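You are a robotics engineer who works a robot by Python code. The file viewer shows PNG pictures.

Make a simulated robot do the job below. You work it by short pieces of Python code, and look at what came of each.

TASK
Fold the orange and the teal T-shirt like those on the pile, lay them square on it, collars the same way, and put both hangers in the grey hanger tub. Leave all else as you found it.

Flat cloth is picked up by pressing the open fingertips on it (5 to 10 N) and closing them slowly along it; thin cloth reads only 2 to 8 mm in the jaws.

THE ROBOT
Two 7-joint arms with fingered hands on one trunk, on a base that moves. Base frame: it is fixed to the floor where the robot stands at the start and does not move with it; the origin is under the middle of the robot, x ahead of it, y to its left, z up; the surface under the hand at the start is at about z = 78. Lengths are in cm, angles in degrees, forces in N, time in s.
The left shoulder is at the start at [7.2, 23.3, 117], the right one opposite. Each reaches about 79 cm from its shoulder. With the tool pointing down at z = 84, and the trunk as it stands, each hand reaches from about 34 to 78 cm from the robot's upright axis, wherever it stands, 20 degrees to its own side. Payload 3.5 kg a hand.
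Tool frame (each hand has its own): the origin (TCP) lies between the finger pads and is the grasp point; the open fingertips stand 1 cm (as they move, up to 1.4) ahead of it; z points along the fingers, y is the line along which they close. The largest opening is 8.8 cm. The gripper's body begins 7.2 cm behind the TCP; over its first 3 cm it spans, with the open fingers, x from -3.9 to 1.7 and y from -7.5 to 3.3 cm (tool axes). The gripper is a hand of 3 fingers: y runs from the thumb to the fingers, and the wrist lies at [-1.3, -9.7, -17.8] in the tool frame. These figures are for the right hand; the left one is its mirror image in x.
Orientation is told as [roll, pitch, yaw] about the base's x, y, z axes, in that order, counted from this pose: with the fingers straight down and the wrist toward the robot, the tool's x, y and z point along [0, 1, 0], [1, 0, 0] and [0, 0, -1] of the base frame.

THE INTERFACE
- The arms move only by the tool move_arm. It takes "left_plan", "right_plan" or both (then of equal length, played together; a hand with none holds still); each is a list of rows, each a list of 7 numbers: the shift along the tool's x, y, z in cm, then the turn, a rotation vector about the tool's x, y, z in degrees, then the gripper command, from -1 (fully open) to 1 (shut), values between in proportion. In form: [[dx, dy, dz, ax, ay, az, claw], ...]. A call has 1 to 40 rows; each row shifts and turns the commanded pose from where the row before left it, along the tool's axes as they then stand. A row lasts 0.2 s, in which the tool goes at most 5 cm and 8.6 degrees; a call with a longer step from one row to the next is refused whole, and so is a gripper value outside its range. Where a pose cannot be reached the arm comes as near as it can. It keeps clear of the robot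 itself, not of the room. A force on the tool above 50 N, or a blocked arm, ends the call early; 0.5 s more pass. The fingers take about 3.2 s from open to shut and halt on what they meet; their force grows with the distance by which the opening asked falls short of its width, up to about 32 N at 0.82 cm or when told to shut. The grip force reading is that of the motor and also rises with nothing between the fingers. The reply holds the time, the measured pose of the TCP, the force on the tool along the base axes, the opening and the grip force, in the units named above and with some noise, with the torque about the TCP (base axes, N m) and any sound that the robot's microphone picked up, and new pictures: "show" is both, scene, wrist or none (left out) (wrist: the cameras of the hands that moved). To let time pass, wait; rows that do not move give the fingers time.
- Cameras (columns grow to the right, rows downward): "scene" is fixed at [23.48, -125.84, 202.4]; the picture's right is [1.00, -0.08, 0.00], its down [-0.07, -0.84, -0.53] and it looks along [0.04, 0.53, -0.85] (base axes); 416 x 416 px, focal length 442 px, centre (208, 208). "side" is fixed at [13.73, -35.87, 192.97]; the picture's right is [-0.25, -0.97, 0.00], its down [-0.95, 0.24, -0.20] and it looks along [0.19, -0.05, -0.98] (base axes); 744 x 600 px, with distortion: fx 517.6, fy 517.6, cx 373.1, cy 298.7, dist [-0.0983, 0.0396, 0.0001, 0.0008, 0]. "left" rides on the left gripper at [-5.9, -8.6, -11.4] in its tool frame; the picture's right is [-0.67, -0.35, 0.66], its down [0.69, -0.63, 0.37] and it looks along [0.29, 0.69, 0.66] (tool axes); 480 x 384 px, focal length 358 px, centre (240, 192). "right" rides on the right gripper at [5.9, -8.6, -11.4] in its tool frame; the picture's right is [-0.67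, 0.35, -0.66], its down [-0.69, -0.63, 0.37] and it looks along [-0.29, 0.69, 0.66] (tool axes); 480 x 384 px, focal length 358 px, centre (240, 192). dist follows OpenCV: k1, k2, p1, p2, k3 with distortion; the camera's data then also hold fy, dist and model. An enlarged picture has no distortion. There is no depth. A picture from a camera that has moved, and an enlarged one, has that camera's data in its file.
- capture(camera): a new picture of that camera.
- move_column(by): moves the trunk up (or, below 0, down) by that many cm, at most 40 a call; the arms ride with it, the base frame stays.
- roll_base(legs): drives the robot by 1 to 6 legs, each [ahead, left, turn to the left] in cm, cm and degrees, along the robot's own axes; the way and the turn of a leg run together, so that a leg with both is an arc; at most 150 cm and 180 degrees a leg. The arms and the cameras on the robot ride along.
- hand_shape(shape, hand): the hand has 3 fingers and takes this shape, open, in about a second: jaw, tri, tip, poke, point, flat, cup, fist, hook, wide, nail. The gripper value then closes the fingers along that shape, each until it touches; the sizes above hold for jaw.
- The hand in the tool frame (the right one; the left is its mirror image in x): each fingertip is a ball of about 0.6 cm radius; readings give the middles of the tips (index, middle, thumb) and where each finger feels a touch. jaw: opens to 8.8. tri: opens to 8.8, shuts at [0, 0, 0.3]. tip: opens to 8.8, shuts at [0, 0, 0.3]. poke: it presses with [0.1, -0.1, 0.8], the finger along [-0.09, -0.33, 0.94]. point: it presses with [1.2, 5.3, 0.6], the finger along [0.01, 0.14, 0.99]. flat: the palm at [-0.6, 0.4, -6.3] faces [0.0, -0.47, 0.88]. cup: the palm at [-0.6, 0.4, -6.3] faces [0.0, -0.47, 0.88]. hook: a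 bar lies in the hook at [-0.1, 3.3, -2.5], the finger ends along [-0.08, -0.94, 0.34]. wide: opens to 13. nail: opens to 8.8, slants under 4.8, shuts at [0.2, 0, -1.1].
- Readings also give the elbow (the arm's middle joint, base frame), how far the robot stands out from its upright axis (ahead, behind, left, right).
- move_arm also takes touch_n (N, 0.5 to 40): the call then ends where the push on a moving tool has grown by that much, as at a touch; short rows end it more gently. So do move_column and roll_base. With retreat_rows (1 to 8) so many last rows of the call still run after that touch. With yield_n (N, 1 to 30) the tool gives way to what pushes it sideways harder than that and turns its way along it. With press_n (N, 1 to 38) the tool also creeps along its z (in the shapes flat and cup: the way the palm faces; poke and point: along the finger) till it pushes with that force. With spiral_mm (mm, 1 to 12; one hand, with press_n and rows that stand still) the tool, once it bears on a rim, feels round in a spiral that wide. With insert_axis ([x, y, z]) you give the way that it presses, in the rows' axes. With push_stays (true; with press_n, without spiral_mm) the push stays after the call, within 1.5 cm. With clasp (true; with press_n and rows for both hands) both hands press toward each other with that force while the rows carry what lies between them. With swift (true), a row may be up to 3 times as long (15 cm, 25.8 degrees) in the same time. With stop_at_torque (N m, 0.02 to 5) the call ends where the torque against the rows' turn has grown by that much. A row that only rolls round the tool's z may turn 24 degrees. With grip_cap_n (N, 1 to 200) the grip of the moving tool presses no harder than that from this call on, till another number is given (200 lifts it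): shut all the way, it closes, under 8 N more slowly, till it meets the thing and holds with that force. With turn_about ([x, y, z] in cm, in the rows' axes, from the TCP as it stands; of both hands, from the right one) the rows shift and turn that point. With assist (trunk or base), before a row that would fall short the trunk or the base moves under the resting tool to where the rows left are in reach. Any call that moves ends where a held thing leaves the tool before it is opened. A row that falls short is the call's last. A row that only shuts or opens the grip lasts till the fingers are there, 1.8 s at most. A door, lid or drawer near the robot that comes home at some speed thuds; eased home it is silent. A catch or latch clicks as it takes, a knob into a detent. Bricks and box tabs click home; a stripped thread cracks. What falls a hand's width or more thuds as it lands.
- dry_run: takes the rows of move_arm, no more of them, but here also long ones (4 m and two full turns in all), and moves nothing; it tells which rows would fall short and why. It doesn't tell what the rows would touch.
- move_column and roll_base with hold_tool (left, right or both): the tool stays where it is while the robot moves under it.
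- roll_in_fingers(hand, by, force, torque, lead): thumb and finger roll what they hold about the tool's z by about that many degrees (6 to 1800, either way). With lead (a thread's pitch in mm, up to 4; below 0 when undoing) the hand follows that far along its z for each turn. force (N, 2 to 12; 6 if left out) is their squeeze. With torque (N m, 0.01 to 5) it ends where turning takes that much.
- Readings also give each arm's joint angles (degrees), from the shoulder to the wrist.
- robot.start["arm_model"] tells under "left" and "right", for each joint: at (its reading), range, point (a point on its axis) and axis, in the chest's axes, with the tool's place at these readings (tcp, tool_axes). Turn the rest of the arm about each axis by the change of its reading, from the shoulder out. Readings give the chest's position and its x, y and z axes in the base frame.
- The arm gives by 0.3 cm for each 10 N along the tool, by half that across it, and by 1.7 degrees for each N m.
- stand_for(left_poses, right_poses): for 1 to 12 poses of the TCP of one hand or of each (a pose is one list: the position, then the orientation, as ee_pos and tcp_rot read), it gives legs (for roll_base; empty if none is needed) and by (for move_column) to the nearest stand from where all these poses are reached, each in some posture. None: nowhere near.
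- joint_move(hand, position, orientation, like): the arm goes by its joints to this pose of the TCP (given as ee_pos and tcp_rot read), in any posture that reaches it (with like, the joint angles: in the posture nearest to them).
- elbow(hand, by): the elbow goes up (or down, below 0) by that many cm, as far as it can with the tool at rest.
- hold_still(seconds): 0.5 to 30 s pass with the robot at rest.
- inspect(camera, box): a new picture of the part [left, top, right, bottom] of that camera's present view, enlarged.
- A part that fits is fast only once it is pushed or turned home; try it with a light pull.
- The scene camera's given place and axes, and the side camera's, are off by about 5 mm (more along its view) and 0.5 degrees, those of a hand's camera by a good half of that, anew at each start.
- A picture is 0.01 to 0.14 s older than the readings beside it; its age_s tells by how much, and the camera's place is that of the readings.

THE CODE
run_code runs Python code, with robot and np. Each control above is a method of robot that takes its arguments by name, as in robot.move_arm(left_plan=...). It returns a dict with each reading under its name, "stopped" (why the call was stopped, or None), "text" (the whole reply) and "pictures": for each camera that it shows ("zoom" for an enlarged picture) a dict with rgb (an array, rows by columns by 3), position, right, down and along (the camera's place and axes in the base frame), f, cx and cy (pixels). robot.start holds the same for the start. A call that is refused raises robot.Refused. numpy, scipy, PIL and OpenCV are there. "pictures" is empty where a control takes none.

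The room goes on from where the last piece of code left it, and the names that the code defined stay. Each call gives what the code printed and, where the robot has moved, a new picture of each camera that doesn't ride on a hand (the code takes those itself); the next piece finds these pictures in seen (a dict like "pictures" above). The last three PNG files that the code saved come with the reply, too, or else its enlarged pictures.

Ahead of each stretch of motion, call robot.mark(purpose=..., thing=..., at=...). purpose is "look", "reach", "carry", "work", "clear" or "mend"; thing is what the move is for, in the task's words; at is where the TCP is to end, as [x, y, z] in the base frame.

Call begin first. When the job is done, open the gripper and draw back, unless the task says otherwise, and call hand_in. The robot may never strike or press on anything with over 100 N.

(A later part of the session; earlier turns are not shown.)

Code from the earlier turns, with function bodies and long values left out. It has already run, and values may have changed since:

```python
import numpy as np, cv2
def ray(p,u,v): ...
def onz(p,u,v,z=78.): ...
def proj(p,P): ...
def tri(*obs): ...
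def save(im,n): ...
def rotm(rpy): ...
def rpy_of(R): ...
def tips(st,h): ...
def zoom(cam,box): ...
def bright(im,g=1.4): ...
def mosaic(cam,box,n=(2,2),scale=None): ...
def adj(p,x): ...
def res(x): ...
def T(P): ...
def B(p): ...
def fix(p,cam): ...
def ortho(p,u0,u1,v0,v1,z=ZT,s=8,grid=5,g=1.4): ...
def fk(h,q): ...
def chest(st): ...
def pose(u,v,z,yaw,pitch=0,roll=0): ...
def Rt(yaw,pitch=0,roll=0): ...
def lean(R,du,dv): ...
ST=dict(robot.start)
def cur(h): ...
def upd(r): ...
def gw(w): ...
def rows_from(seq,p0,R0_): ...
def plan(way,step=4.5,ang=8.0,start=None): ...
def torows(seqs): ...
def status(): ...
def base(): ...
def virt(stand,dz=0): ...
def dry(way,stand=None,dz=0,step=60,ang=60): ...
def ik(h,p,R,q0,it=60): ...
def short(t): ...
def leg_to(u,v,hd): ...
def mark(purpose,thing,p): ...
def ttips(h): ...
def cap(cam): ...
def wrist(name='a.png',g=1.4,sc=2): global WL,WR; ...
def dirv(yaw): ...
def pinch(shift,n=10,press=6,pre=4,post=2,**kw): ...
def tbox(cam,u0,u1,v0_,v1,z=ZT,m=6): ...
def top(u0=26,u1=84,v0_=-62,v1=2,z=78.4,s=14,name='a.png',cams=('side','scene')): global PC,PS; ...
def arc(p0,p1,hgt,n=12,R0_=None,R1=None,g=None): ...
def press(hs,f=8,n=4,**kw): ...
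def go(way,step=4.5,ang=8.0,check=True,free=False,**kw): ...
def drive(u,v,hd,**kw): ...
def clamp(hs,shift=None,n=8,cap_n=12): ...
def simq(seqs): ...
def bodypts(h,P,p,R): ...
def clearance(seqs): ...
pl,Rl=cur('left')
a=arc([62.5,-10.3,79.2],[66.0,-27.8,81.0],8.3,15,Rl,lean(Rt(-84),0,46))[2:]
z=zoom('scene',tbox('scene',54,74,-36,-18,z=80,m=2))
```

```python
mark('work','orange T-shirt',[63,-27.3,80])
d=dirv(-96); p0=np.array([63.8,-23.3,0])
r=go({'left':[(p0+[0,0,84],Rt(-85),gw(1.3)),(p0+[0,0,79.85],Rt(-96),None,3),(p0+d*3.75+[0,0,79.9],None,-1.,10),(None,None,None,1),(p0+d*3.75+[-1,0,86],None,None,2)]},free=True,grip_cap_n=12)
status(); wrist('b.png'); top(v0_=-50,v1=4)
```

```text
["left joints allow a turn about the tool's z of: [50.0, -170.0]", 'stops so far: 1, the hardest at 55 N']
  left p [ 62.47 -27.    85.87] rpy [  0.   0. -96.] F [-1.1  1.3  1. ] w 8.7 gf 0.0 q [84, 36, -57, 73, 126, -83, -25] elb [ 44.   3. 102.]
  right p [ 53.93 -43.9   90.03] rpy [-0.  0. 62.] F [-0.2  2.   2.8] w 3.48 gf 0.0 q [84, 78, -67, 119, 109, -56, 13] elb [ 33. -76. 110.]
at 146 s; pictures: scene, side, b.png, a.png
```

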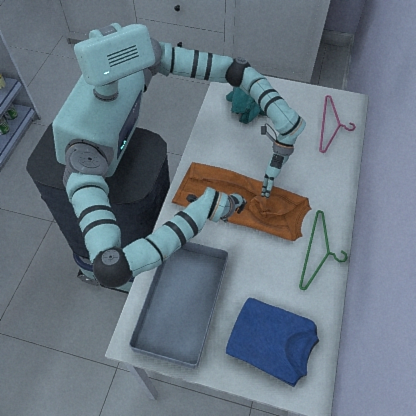

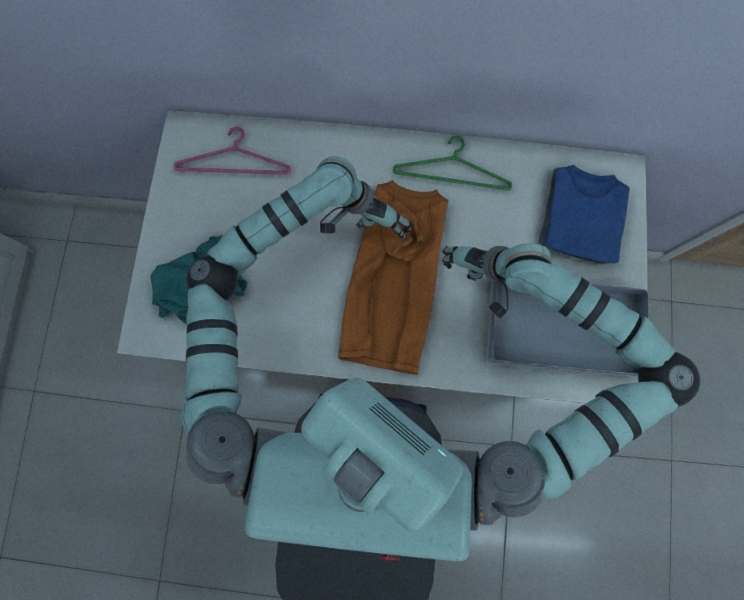

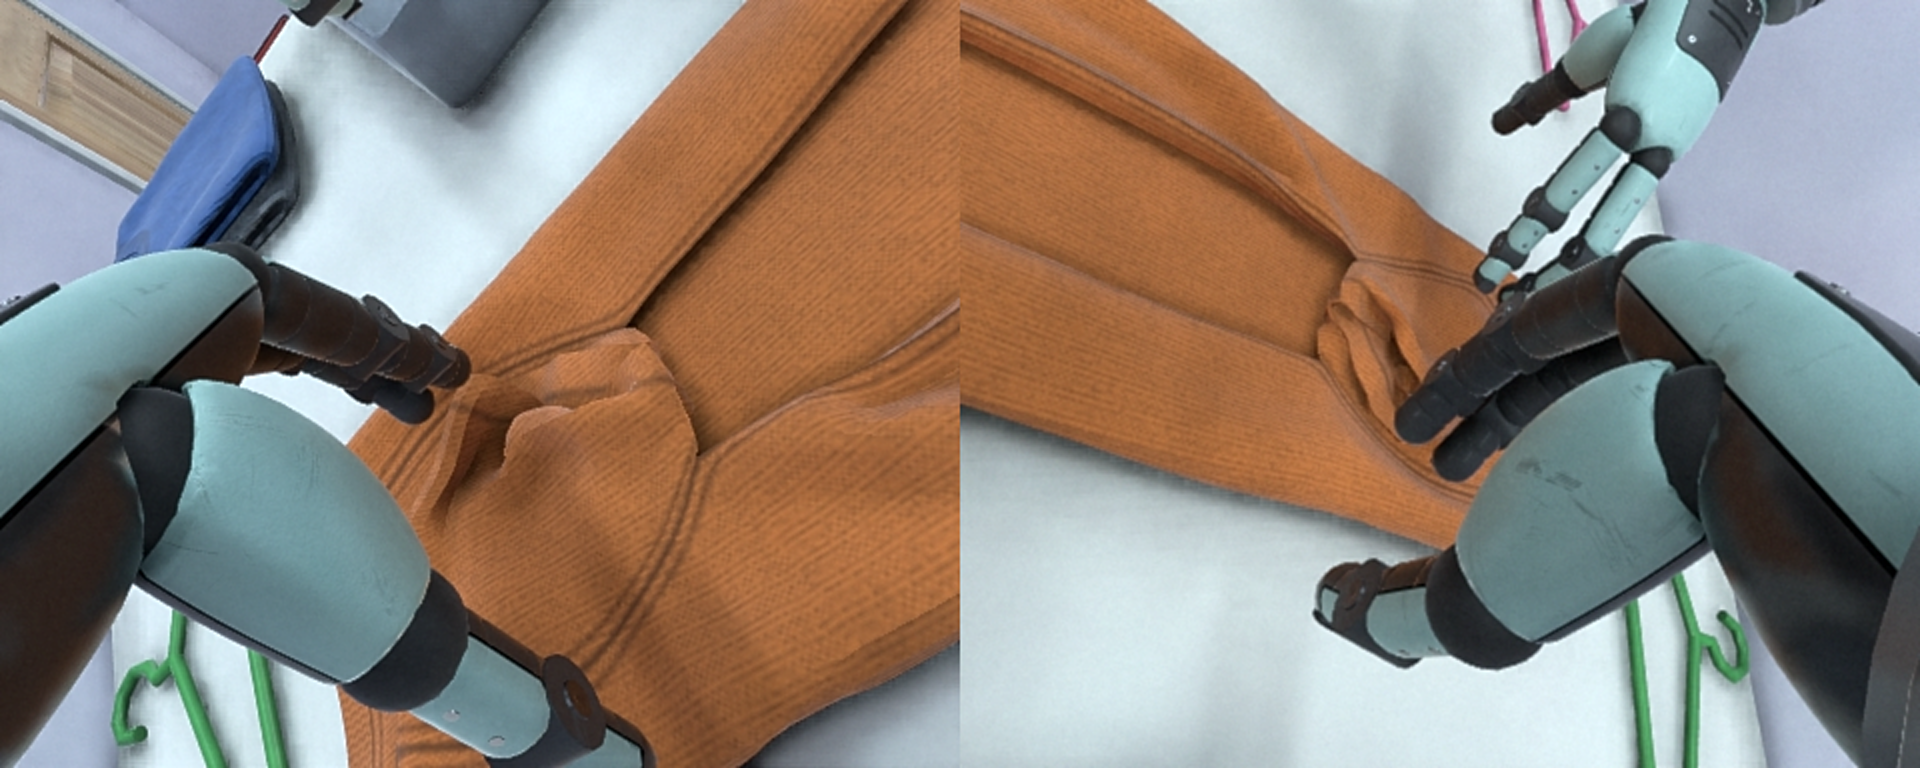

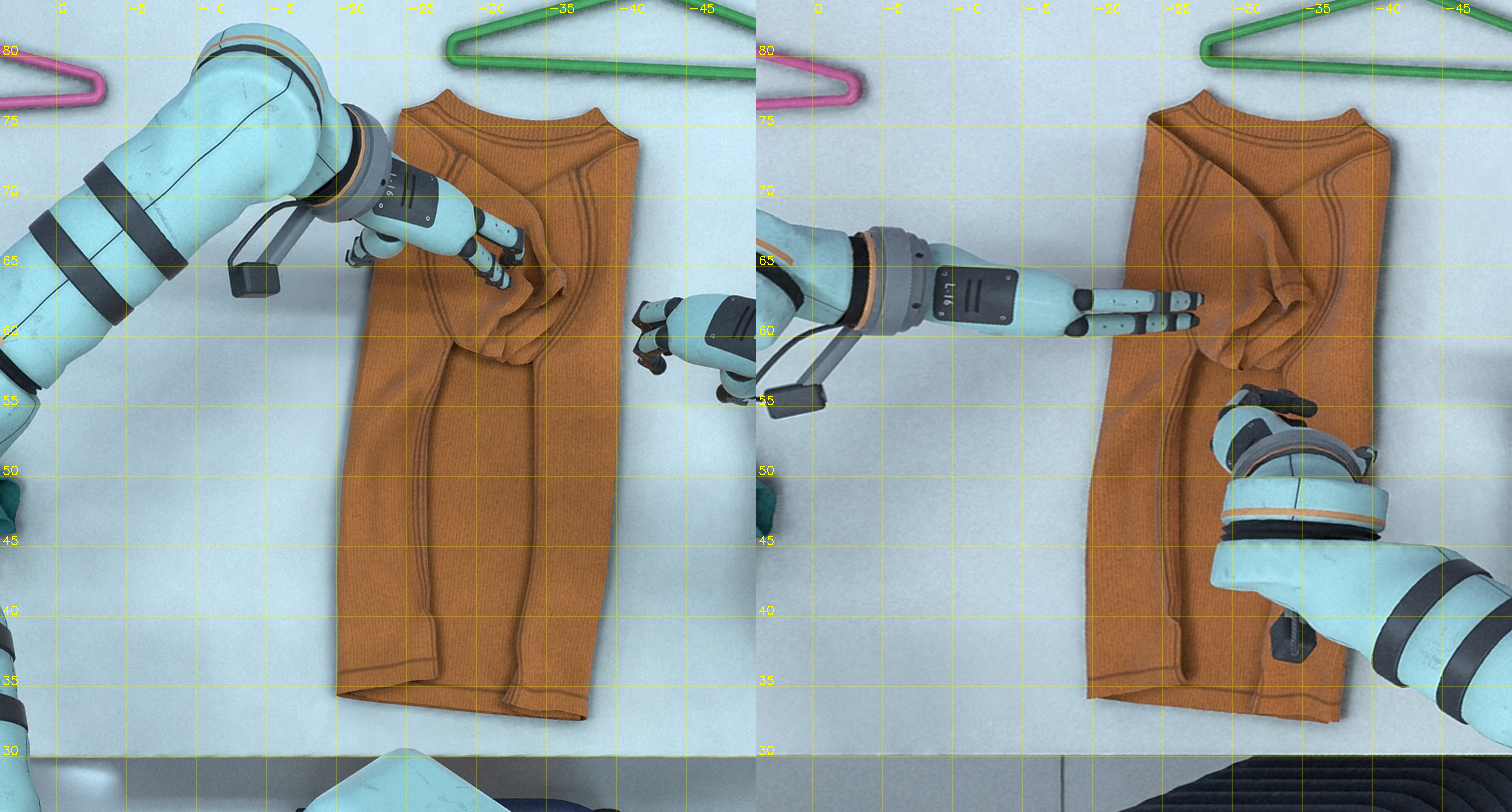

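```python
st1=(-3,-28,0)
L=[([57,-29,88],Rt(-140),-1),([52,-30.8,84],Rt(-185),-1),([52,-30.8,79.3],Rt(-185),-1),([50,-28,79.3],Rt(-140),-1),([50,-28,79.3],Rt(-90),-1),([50,-28,79.3],Rt(-45),-1),([50,-28,79.3],Rt(0),-1),([60,-22,86],Rt(-20),-1),([67.5,-21.5,79],Rt(-25),-1)]
f=virt(st1); s=plan({'left':[(*f(p,R),g) for p,R,g in L]},9,14); print(len(s['left']),short(robot.dry_run(**torows(s))['text']))
def splay(h,du,sp=15,yaw=0):
    "fingers lean toward +u by du; the hand leans outward by sp about its closing axis"
    sg=1 if h=='right' else -1
    return lean(lean(Rt(yaw),0,sg*sp),du,0)
st2=(-22,-28,0); f=virt(st2)
for du in (50,65,80):
    way={}
    for h,sg in(('left',1),('right',-1)):
        way[h]=[(*f(p,R),0) for p,R in [([40,-28+sg*14,94],splay(h,15,8,-sg*20)),([38,-28+sg*6.3,92],splay(h,25,12,-sg*8)),([28.5,-28+sg*6.3,80],splay(h,du)),([23,-28+sg*6.3,79],splay(h,du)),([28.5,-28+sg*6.3,78],splay(h,du)),([38,-28+sg*6.3,95],splay(h,du/2)),([42,-28+sg*6.3,109],splay(h,0))]]
    s=plan(way,9,12); print(du,len(s['left']),short(robot.dry_run(**torows(s))['text'])); clearance(s)
```

```text
29 left hand would fall short: row 4, 5, 6, 7, 8, 9, 10, 11 (row 4: the arm is stretched; short by 0.8 cm and 9.0 degrees; another posture of the arm reaches the last pose; with assist the robot looks for a place from which the rows are in reach)
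50 20 every row is in reach
arm gap min 2.7 at row 12/20; lowest link z 76.2; ik err 0.02 0.01 end q [ 100.   43.  -43.   81.   98. -107.   92.] [105.  46. -52.  80. 101. -99.  91.]
65 21 every row is in reach
arm gap min 2.7 at row 13/21; lowest link z 71.1; ik err 0.02 0.01 end q [  98.   42.  -40.   81.   97. -109.   92.] [ 103.   45.  -50.   80.  100. -101.   92.]
80 24 every row is in reach
arm gap min 2.7 at row 14/24; lowest link z 66.2; ik err 0.02 0.01 end q [  97.   41.  -38.   81.   97. -112.   93.] [ 102.   44.  -48.   80.   99. -103.   92.]
at 146 s; pictures: scene, side
```

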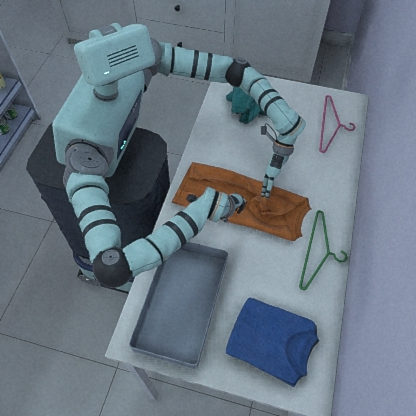

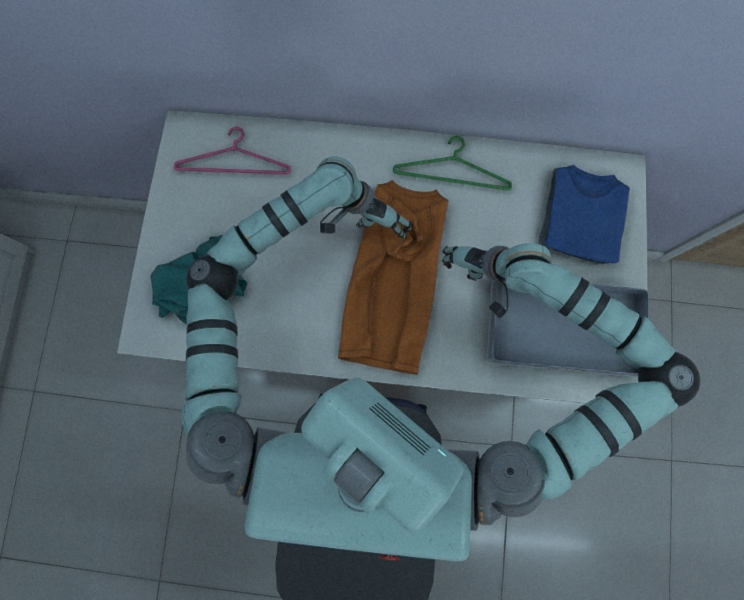

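```python
st1=(0,-28,0)
L=[([55,-29,87],Rt(-135),-1),([52,-30.8,83],Rt(-165),-1),([52,-30.8,79.3],Rt(-165),-1),([50,-28,79.3],Rt(-125),-1),([50,-28,79.3],Rt(-70),-1),([50,-28,79.3],Rt(-25),-1),([50,-28,79.3],Rt(24),-1),([60,-22,86],Rt(-10),-1),([67.5,-21.5,79],Rt(-25),-1)]
f=virt(st1); s=plan({'left':[(*f(p,R),g) for p,R,g in L]},9,14); t=robot.dry_run(**torows(s))['text']; print(len(s['left']),short(t))
assert 'every row' in t
mark('reach','orange T-shirt',[52,-30.8,79.3])
r=drive(0,-28,0)
r=go({'left':[([54,-29.5,85],Rt(-140),-1),([52,-30.8,82],Rt(-165),-1),([52,-30.8,79.4],Rt(-165),-1,2)],
      'right':[([48,-50,92],Rt(45),None),([47,-55,93],Rt(30),None),(None,None,None)]},free=True)
r=press(['left'],6,4); status(); print(ttips('left'))
```

```text
27 every row is in reach
drive [-5.   0.1 -0. ] None [  0.39 -28.51   0.21]
   ["left joints allow a turn about the tool's z of: [20.0, -200.0]", "right joints allow a turn about the tool's z of: [80.0, -90.0]", 'stops so far: 1, the hardest at 55 N']
  left p [ 52.02 -30.79  79.1 ] rpy [   0.   -0. -165.] F [ 0.7 -0.1  3.2] w 8.7 gf 0.0 q [89, 9, -59, 37, 149, -133, -70] elb [ 39. -12. 100.]
  right p [ 47.   -54.92  93.02] rpy [ 0.  0. 30.] F [ 0.4 -0.2 -0.2] w 3.48 gf 0.1 q [82, 101, -66, 130, 99, -54, 41] elb [ 18. -80. 115.]
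[[ 47.25 -31.66  78.85]
 [ 47.44 -33.07  78.84]
 [ 56.83 -29.51  78.93]]
at 152 s; pictures: scene, side
```

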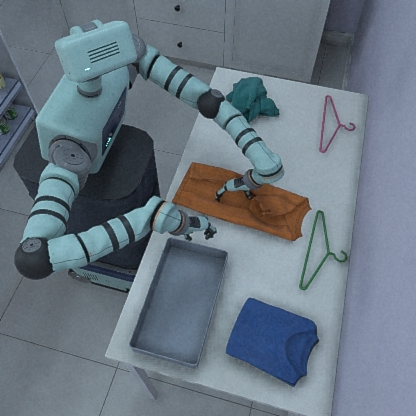

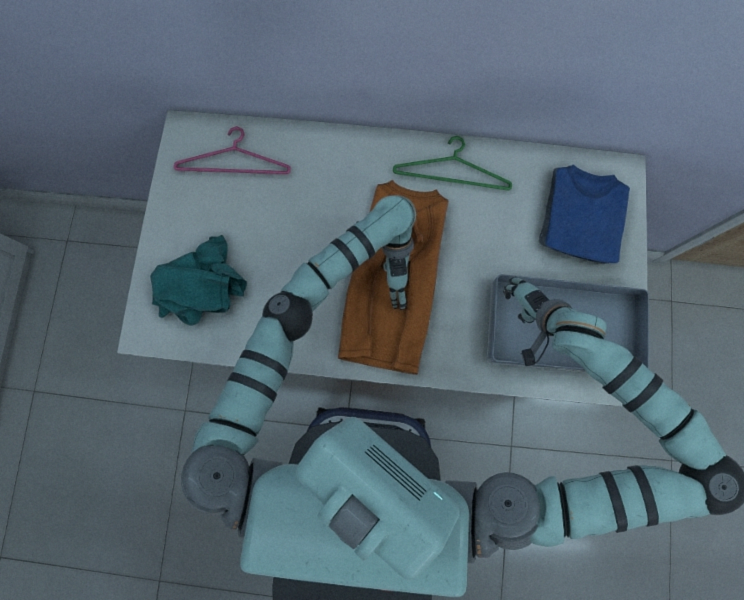

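```python
z0=cur('left')[0][2]
mark('work','orange T-shirt',[50.5,-28,79])
r=go({'left':[([51,-29.6,z0],Rt(-155),None,3),([50.5,-28,z0],Rt(-120),None),([50.5,-28,z0],Rt(-70),None)]},ang=6.5,press_n=6); status(); top(v0_=-58,v1=6)
```

```text
["left joints allow a turn about the tool's z of: [250.0, -100.0]", 'stops so far: 1, the hardest at 55 N']
  left p [ 50.46 -28.05  79.05] rpy [  0.  -0. -70.] F [-2.  -0.7  4.9] w 7.99 gf 0.0 q [68, 40, -56, 102, 86, -69, 16] elb [35.  7. 95.]
  right p [ 47.01 -54.89  93.  ] rpy [ 0.  0. 30.] F [ 0.2 -0.2  0.5] w 3.48 gf 0.1 q [82, 101, -66, 130, 99, -54, 41] elb [ 18. -80. 115.]
at 157 s; pictures: scene, side, a.png
```

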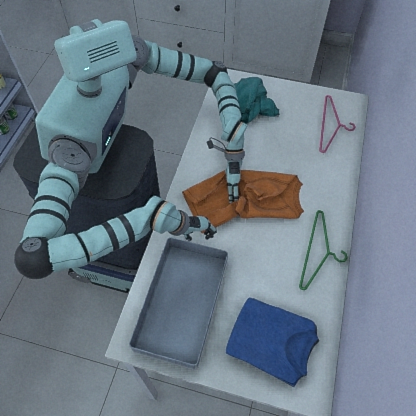

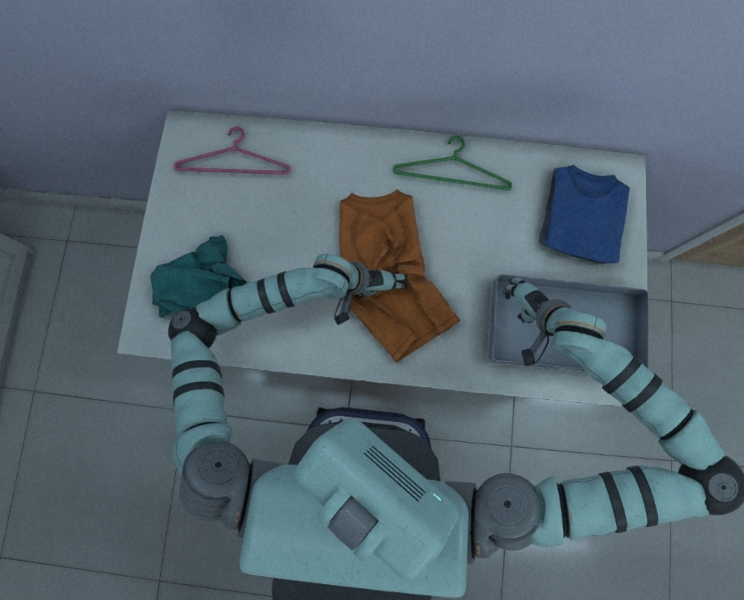

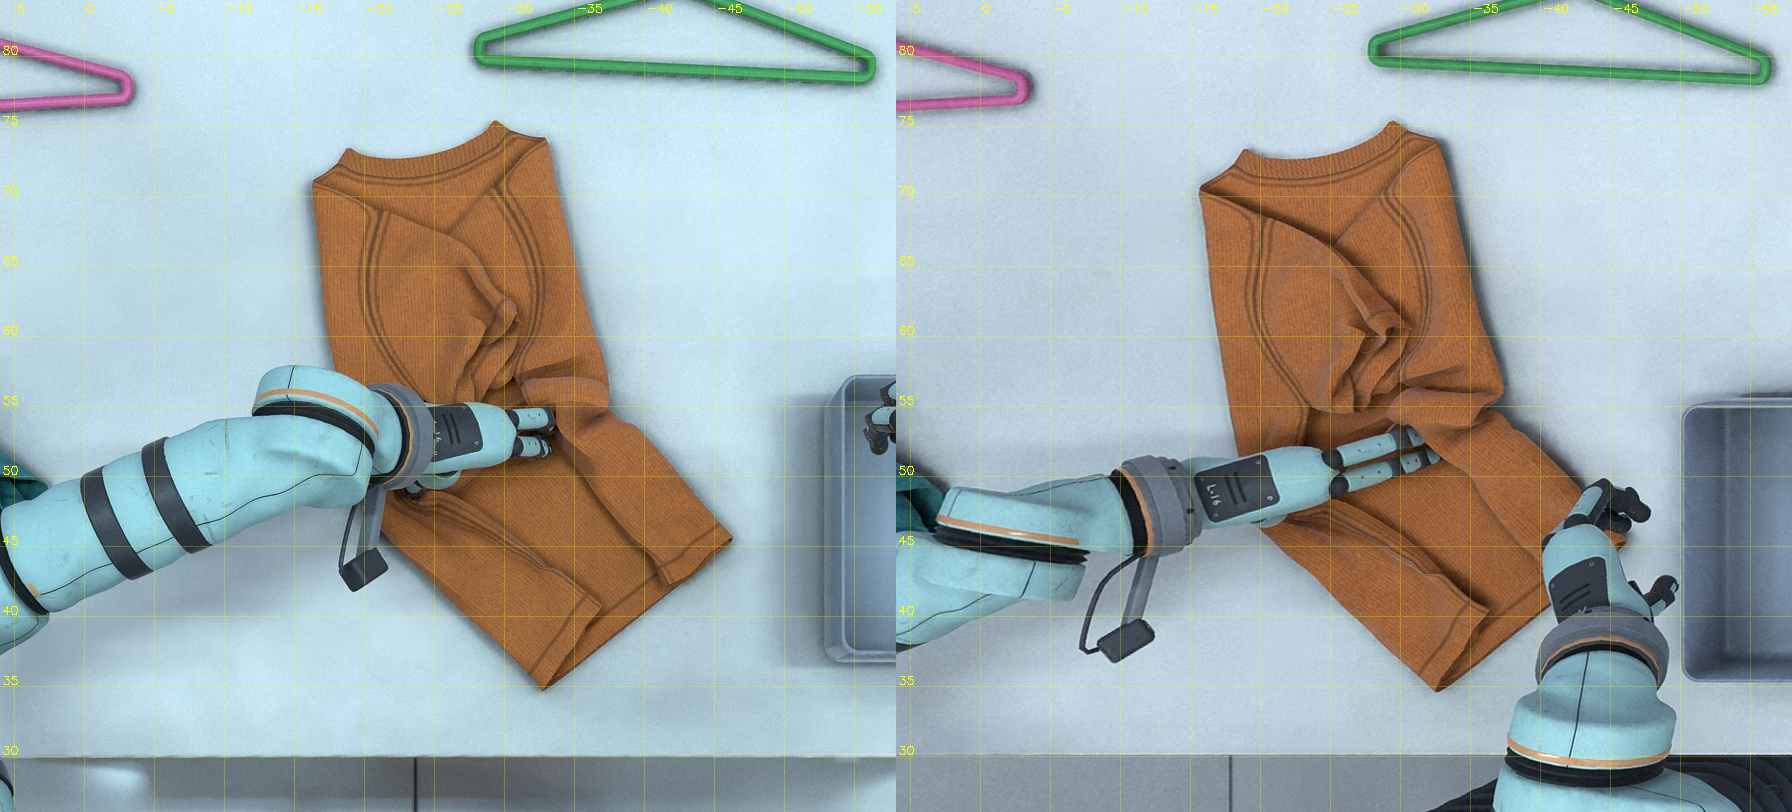

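```python
mark('mend','orange T-shirt',[64.6,-25.9,79.5])
A=np.array([64.6,-25.9,0]); Bq=np.array([45.2,-35.4,0])
way={'left':[([51,-28,85],Rt(-72),-1),([60,-24,86],Rt(-80,-4),-1),(A+[0,0,83],Rt(-85,-4),-1),(A+[0,0,79.9],None,None,2)],
     'right':[([46,-52,92],Rt(32),gw(5)),([45,-43,88],Rt(36,-2),gw(6.5)),(Bq+[0,0,83],Rt(39,-2),gw(6.5)),(Bq+[0,0,79.4],None,None,2)]}
clearance(plan(way)); r=go(way,free=True); r=press(['left','right'],5,5); status(); print(ttips('left'),ttips('right')); wrist('b.png')
```

```text
arm gap min 15.6 at row 8/10; lowest link z 84.1; ik err 0.01 0.00 end q [ 80.  24. -46.  44. 117. -81. -39.] [ 74.  59. -75. 128.  57. -68.  77.]
   ["left joints allow a turn about the tool's z of: [10.0, -160.0]", "right joints allow a turn about the tool's z of: [60.0, -290.0]", 'stops so far: 1, the hardest at 55 N']
  left p [ 64.62 -25.82  79.31] rpy [ -0.  -3. -85.] F [ 0.1 -0.3  4.7] w 7.99 gf 0.0 q [80, 24, -46, 45, 116, -81, -38] elb [39. -3. 98.]
  right p [ 45.22 -35.39  79.16] rpy [-0. -2. 39.] F [-0.9  1.7  4.6] w 6.36 gf 0.1 q [74, 58, -75, 128, 57, -69, 78] elb [ 33. -71. 102.]
[[ 64.58 -30.69  79.39]
 [ 66.11 -30.77  79.28]
 [ 64.15 -20.79  79.04]] [[ 47.9  -32.62  79.01]
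 [ 48.82 -33.71  79.04]
 [ 42.17 -37.88  78.85]]
at 161 s; pictures: scene, side, b.png
```

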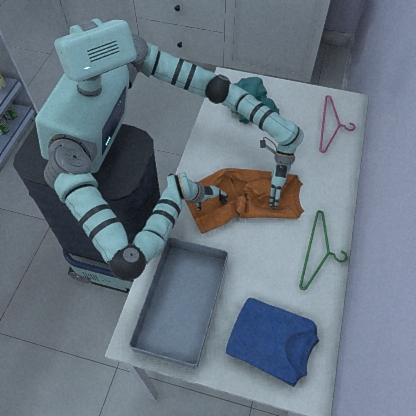

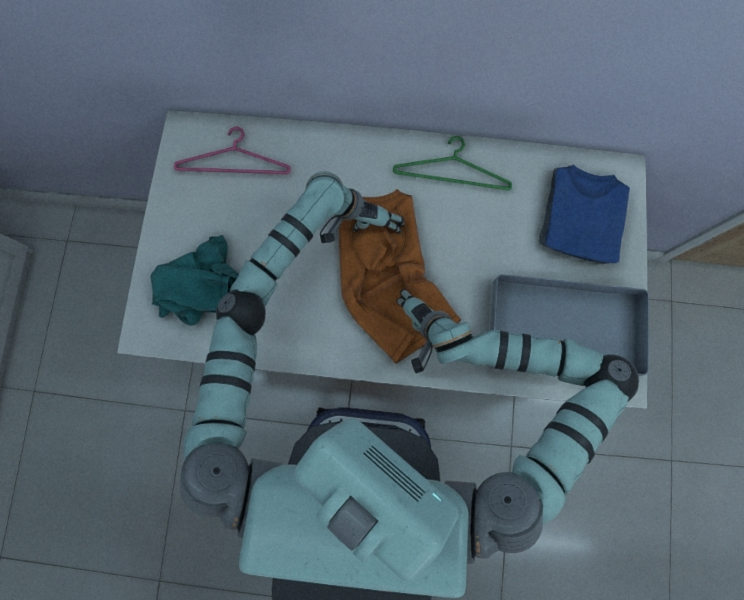

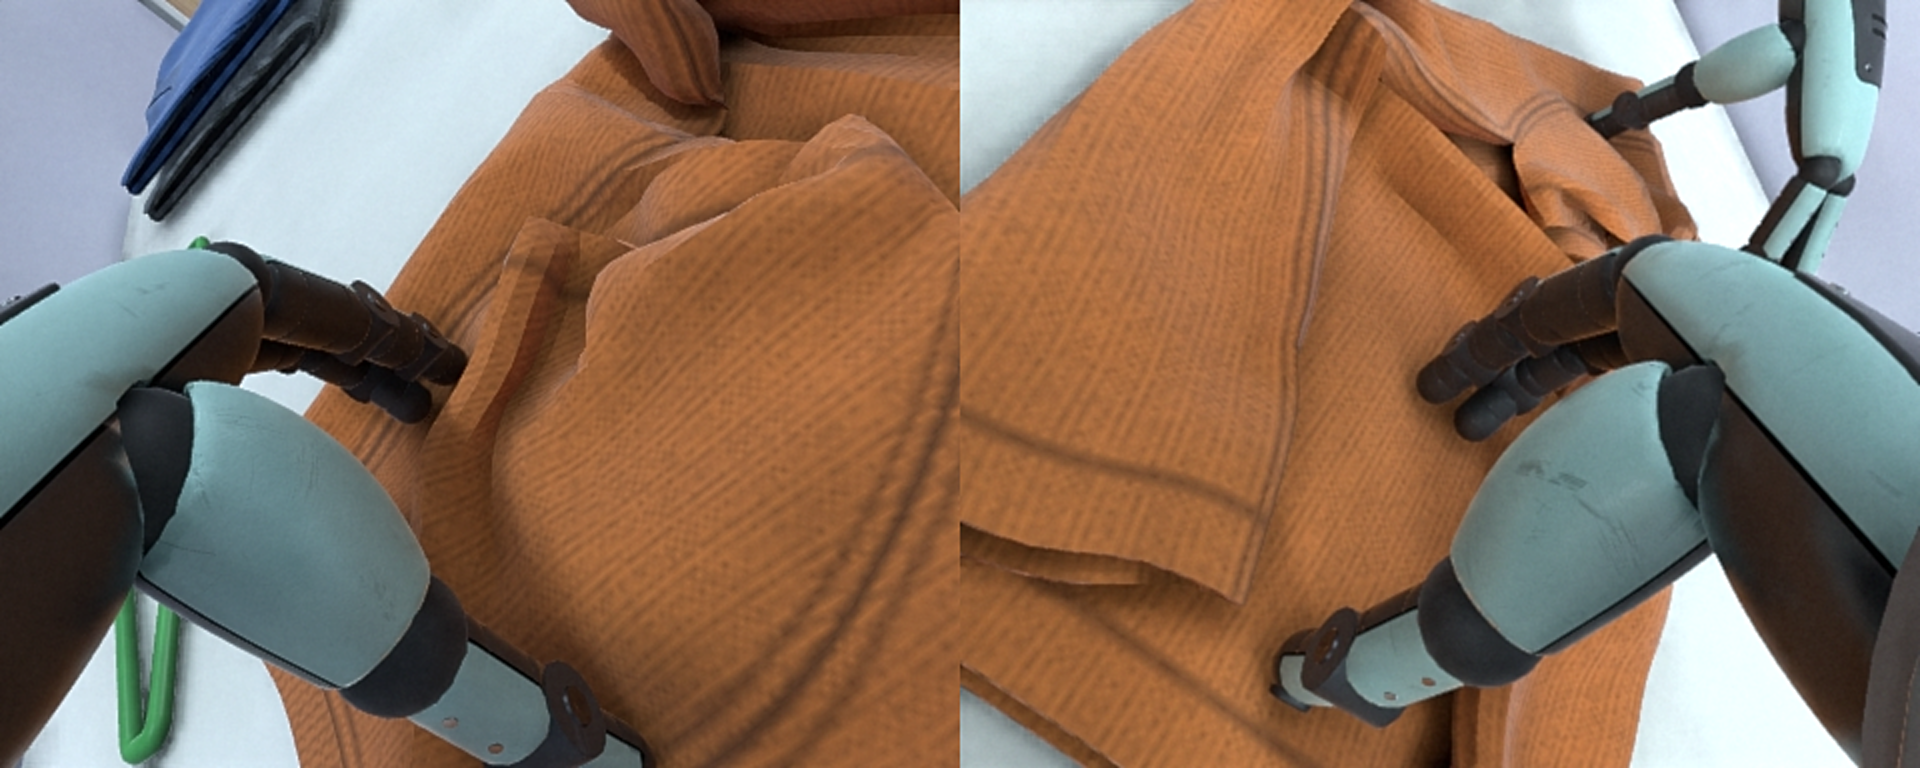

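```python
def orbit(c0,c1,h0,h1,D0,D1,yl0,yl1,yr0,yr1,n,pl_=-3,pr_=-2):
    zl=cur('left')[0][2]; zr=cur('right')[0][2]; L=[];R_=[]
    for k in range(1,n+1):
        t=k/n; c=np.array(c0)*(1-t)+np.array(c1)*t; d=dirv(h0+(h1-h0)*t)*(D0+(D1-D0)*t)/2
        L.append(([c[0]+d[0],c[1]+d[1],zl],Rt(yl0+(yl1-yl0)*t,pl_),None)); R_.append(([c[0]-d[0],c[1]-d[1],zr],Rt(yr0+(yr1-yr0)*t,pr_),None))
    return {'left':L,'right':R_}
a=cur('left')[0]; b=cur('right')[0]; h0=np.degrees(np.arctan2(*(a-b)[1::-1])); D0=np.linalg.norm((a-b)[:2]); print(h0,D0)
way=orbit(((a+b)/2)[:2],[51.5,-27],h0,55,D0,26.8,-85,-85+44.2,39,55,12); clearance(plan(way))
mark('mend','orange T-shirt',way['left'][-1][0])
r=go(way,press_n=5); status(); top(v0_=-58,v1=6)
```

```text
26.25746825315811 21.63049930075586
arm gap min 16.1 at row 1/12; lowest link z 83.9; ik err 0.00 0.02 end q [ 63.  52. -52.  96.  77. -62.  31.] [ 75.  67. -78. 128.  63. -49.  49.]
   ["left joints allow a turn about the tool's z of: [110.0, -100.0]", "right joints allow a turn about the tool's z of: [80.0, -270.0]", 'stops so far: 1, the hardest at 55 N']
  left p [ 59.14 -16.03  79.25] rpy [ -0.  -3. -41.] F [0.7 0.7 7.1] w 7.47 gf 0.1 q [62, 51, -50, 97, 78, -63, 31] elb [32. 13. 96.]
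  right p [ 43.77 -37.94  79.17] rpy [ 0. -2. 55.] F [-1.6  2.8  3.6] w 3.33 gf 0.4 q [75, 67, -78, 128, 64, -50, 49] elb [ 31. -74. 104.]
at 165 s; pictures: scene, side, a.png
```

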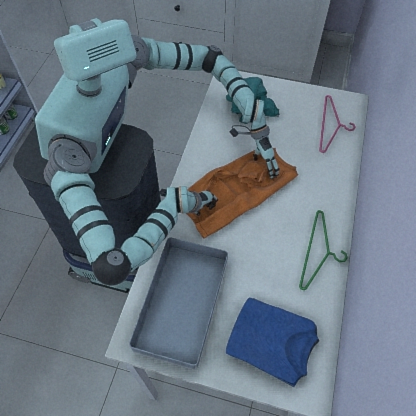

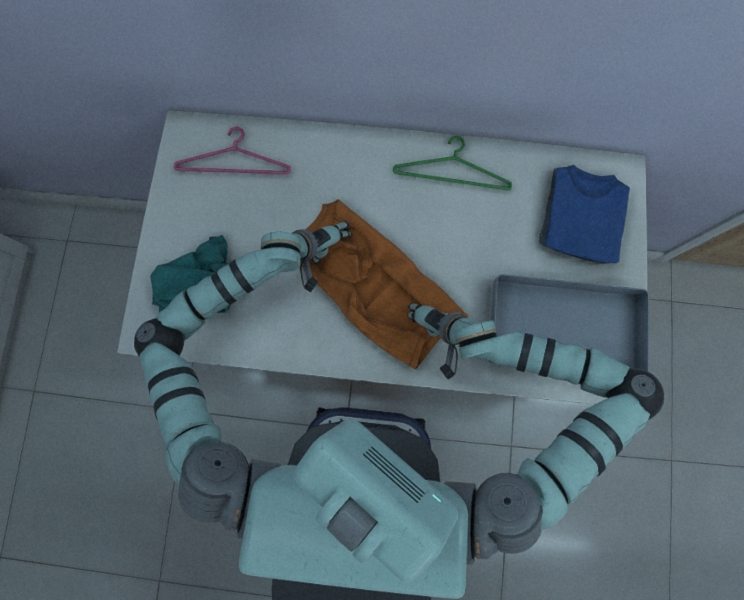

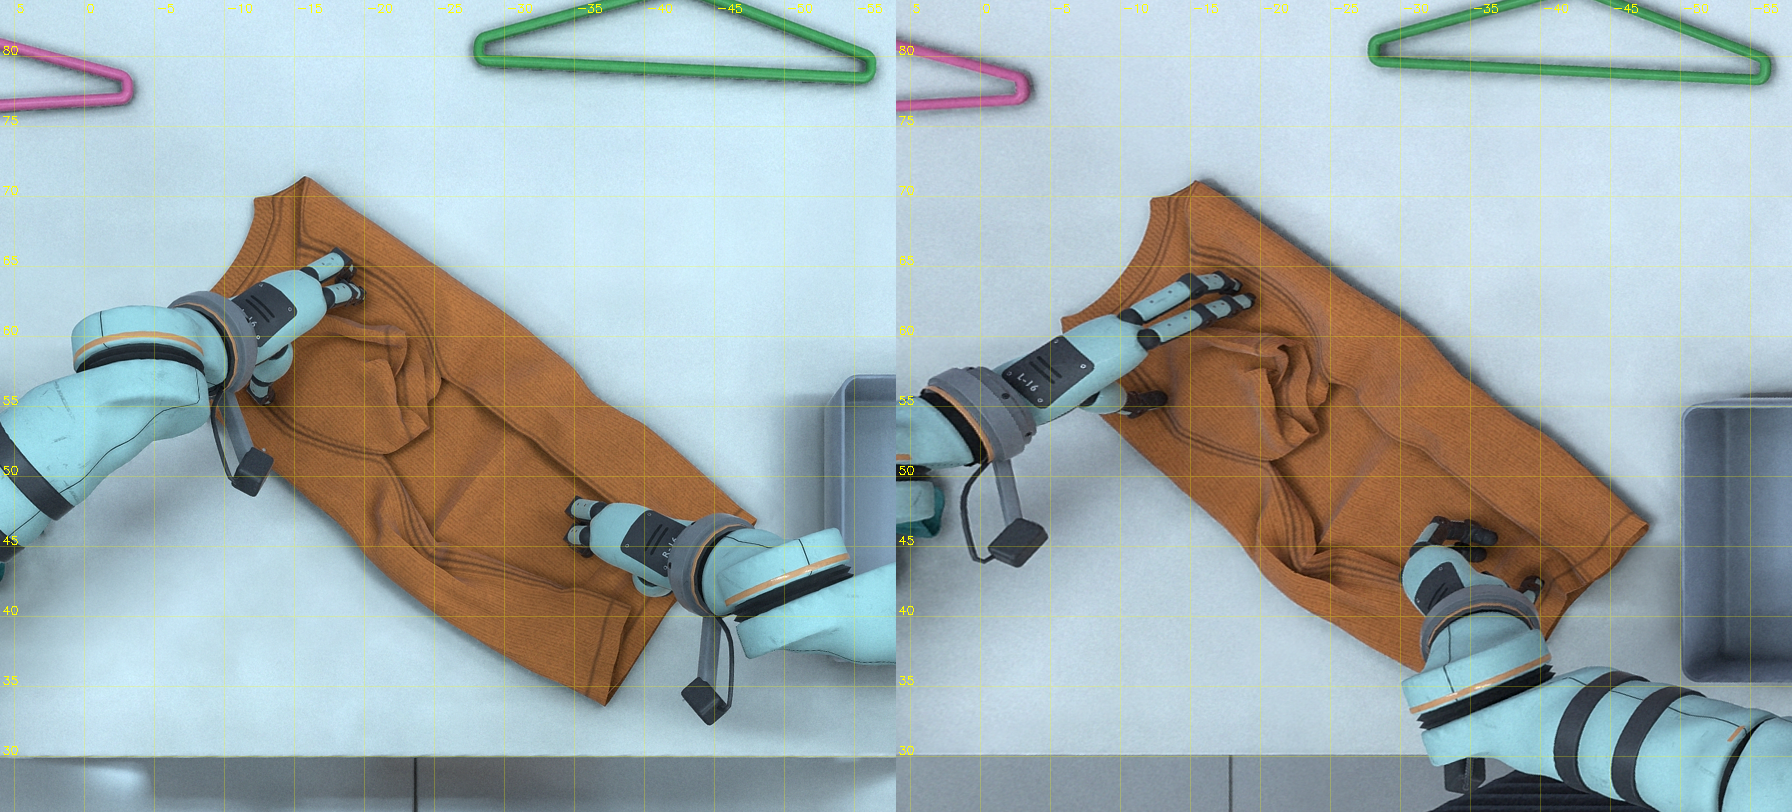

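```python
print(ST['right_fingertips'],ST['left_fingertips'])
way=orbit([51.5,-27],[49,-27],55,100,26.8,28.6,-40.8,4.2,55,100,9); clearance(plan(way))
mark('work','orange T-shirt',way['left'][-1][0])
r=go(way,press_n=5); status(); top(v0_=-58,v1=6)
```

```text
[[0.56, 2.13, 0.3], [-0.93, 2.18, 0.3], [0.13, -2.27, 0.22]] [[-0.47, 4.84, 0.19], [1.05, 5.05, 0.31], [-0.07, -4.46, 0.04]]
arm gap min 19.5 at row 1/9; lowest link z 83.9; ik err 0.00 0.01 end q [  50.   53.  -51.  132.   60. -115.  116.] [ 80.  59. -77.  90. 139. -64. -50.]
   ["left joints allow a turn about the tool's z of: [320.0, -20.0]", "right joints allow a turn about the tool's z of: [40.0, -210.0]", 'stops so far: 1, the hardest at 55 N']
  left p [ 46.55 -12.9   79.3 ] rpy [-0. -3.  4.] F [1.5 0.9 7.5] w 7.47 gf 0.0 q [48, 52, -48, 132, 60, -115, 115] elb [27. 15. 92.]
  right p [ 51.5  -41.04  79.16] rpy [ -0.  -2. 100.] F [-0.3  1.3  4.4] w 2.55 gf 0.9 q [79, 59, -74, 91, 136, -65, -48] elb [ 34. -70. 104.]
at 169 s; pictures: scene, side, a.png
```

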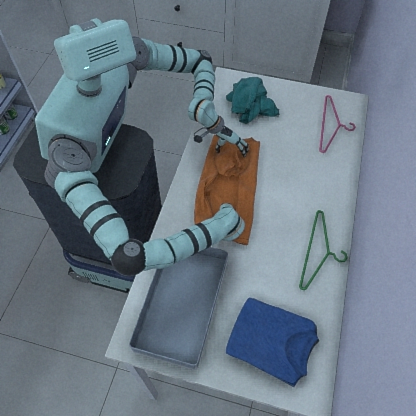

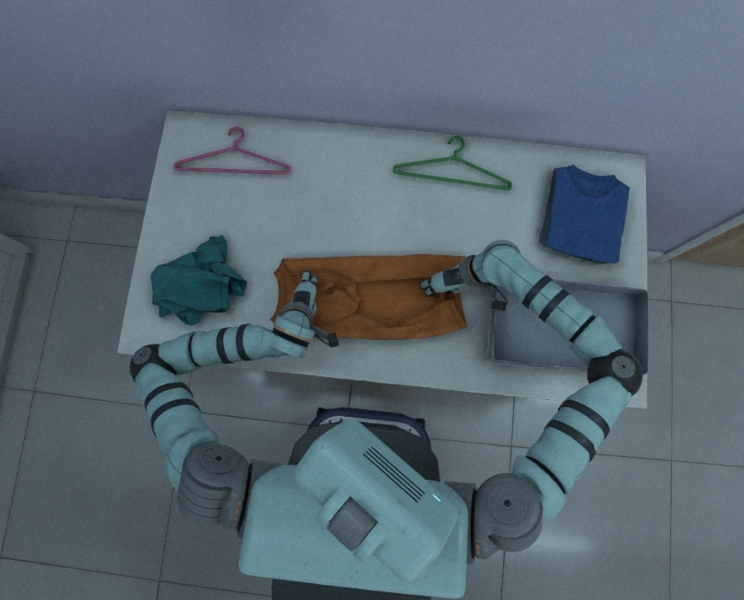

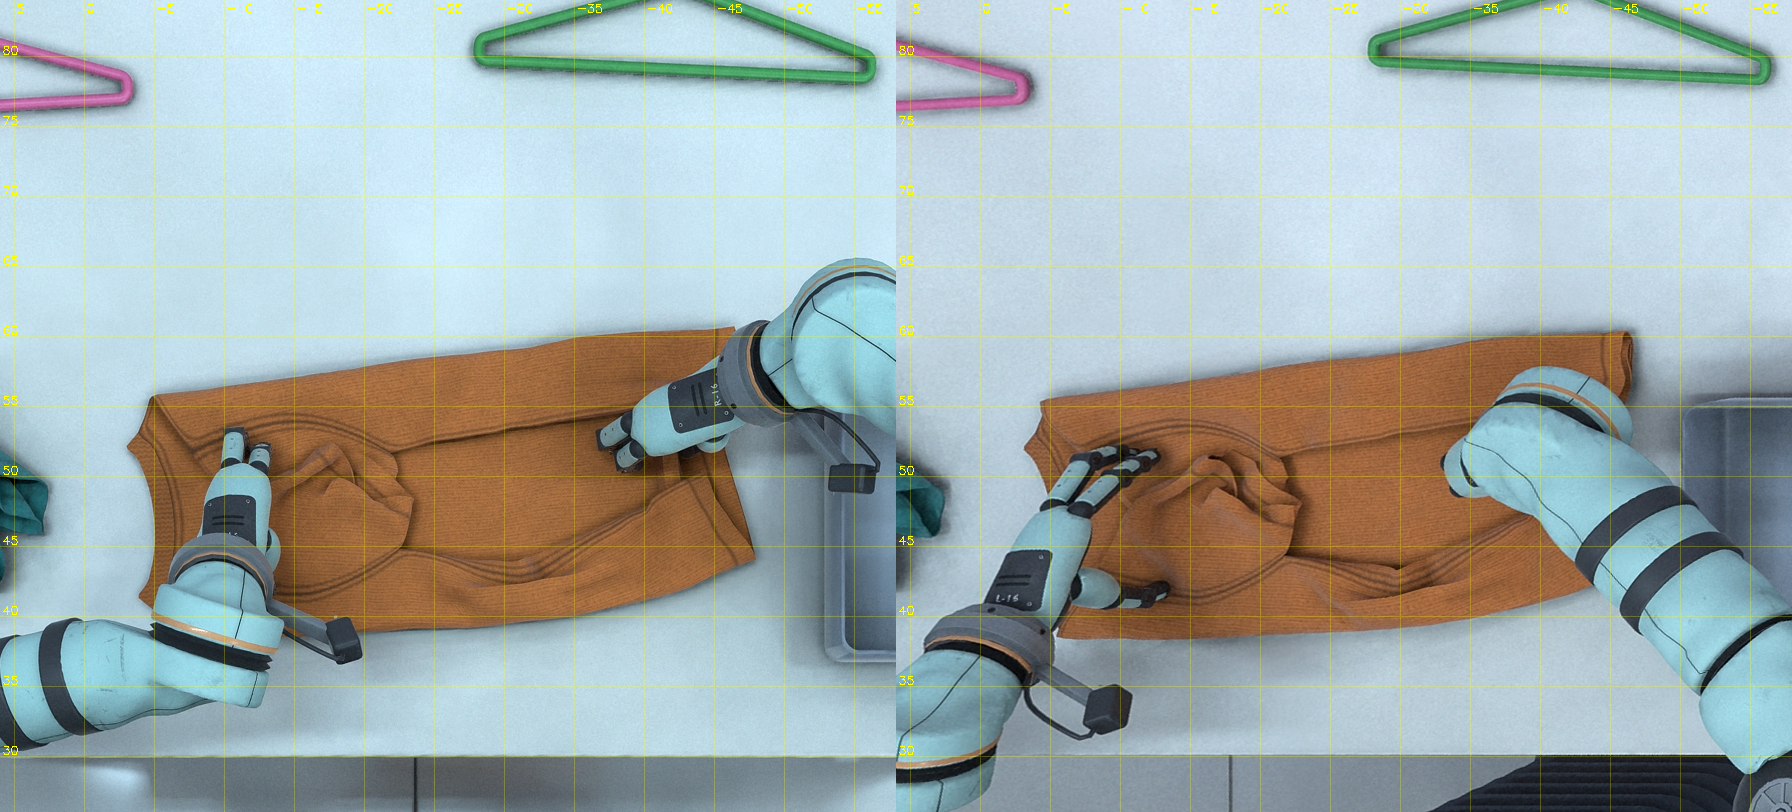

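```python
mark('mend','orange T-shirt',[44,-30,84])
way={'right':[([51.3,-41,83],None,gw(3.5),3),([47,-36,85],Rt(52),None),([44.5,-31.5,85],Rt(14),gw(3.2))]}
clearance(plan(way)); r=go(way,free=True); status(); wrist('b.png'); top(u0=34,u1=64,v0_=-50,v1=-14,s=22)
```

```text
arm gap min 6.5 at row 14/14; lowest link z 84.0; ik err 0.00 0.01 end q [  49.   52.  -49.  132.   60. -115.  114.] [101.  48. -90. 129.  74. -91. 126.]
   ["right joints allow a turn about the tool's z of: [40.0, -170.0]", 'stops so far: 1, the hardest at 55 N']
  left p [ 46.55 -12.9   79.29] rpy [-0. -3.  4.] F [0.9 1.6 7.6] w 7.47 gf 0.0 q [49, 52, -48, 132, 61, -116, 115] elb [27. 15. 92.]
  right p [ 44.56 -31.63  84.83] rpy [ 0. -0. 14.] F [1.1 0.7 0.8] w 3.26 gf 0.0 q [100, 48, -88, 130, 74, -93, 126] elb [ 39. -63. 110.]
at 175 s; pictures: scene, side, b.png, a.png
```

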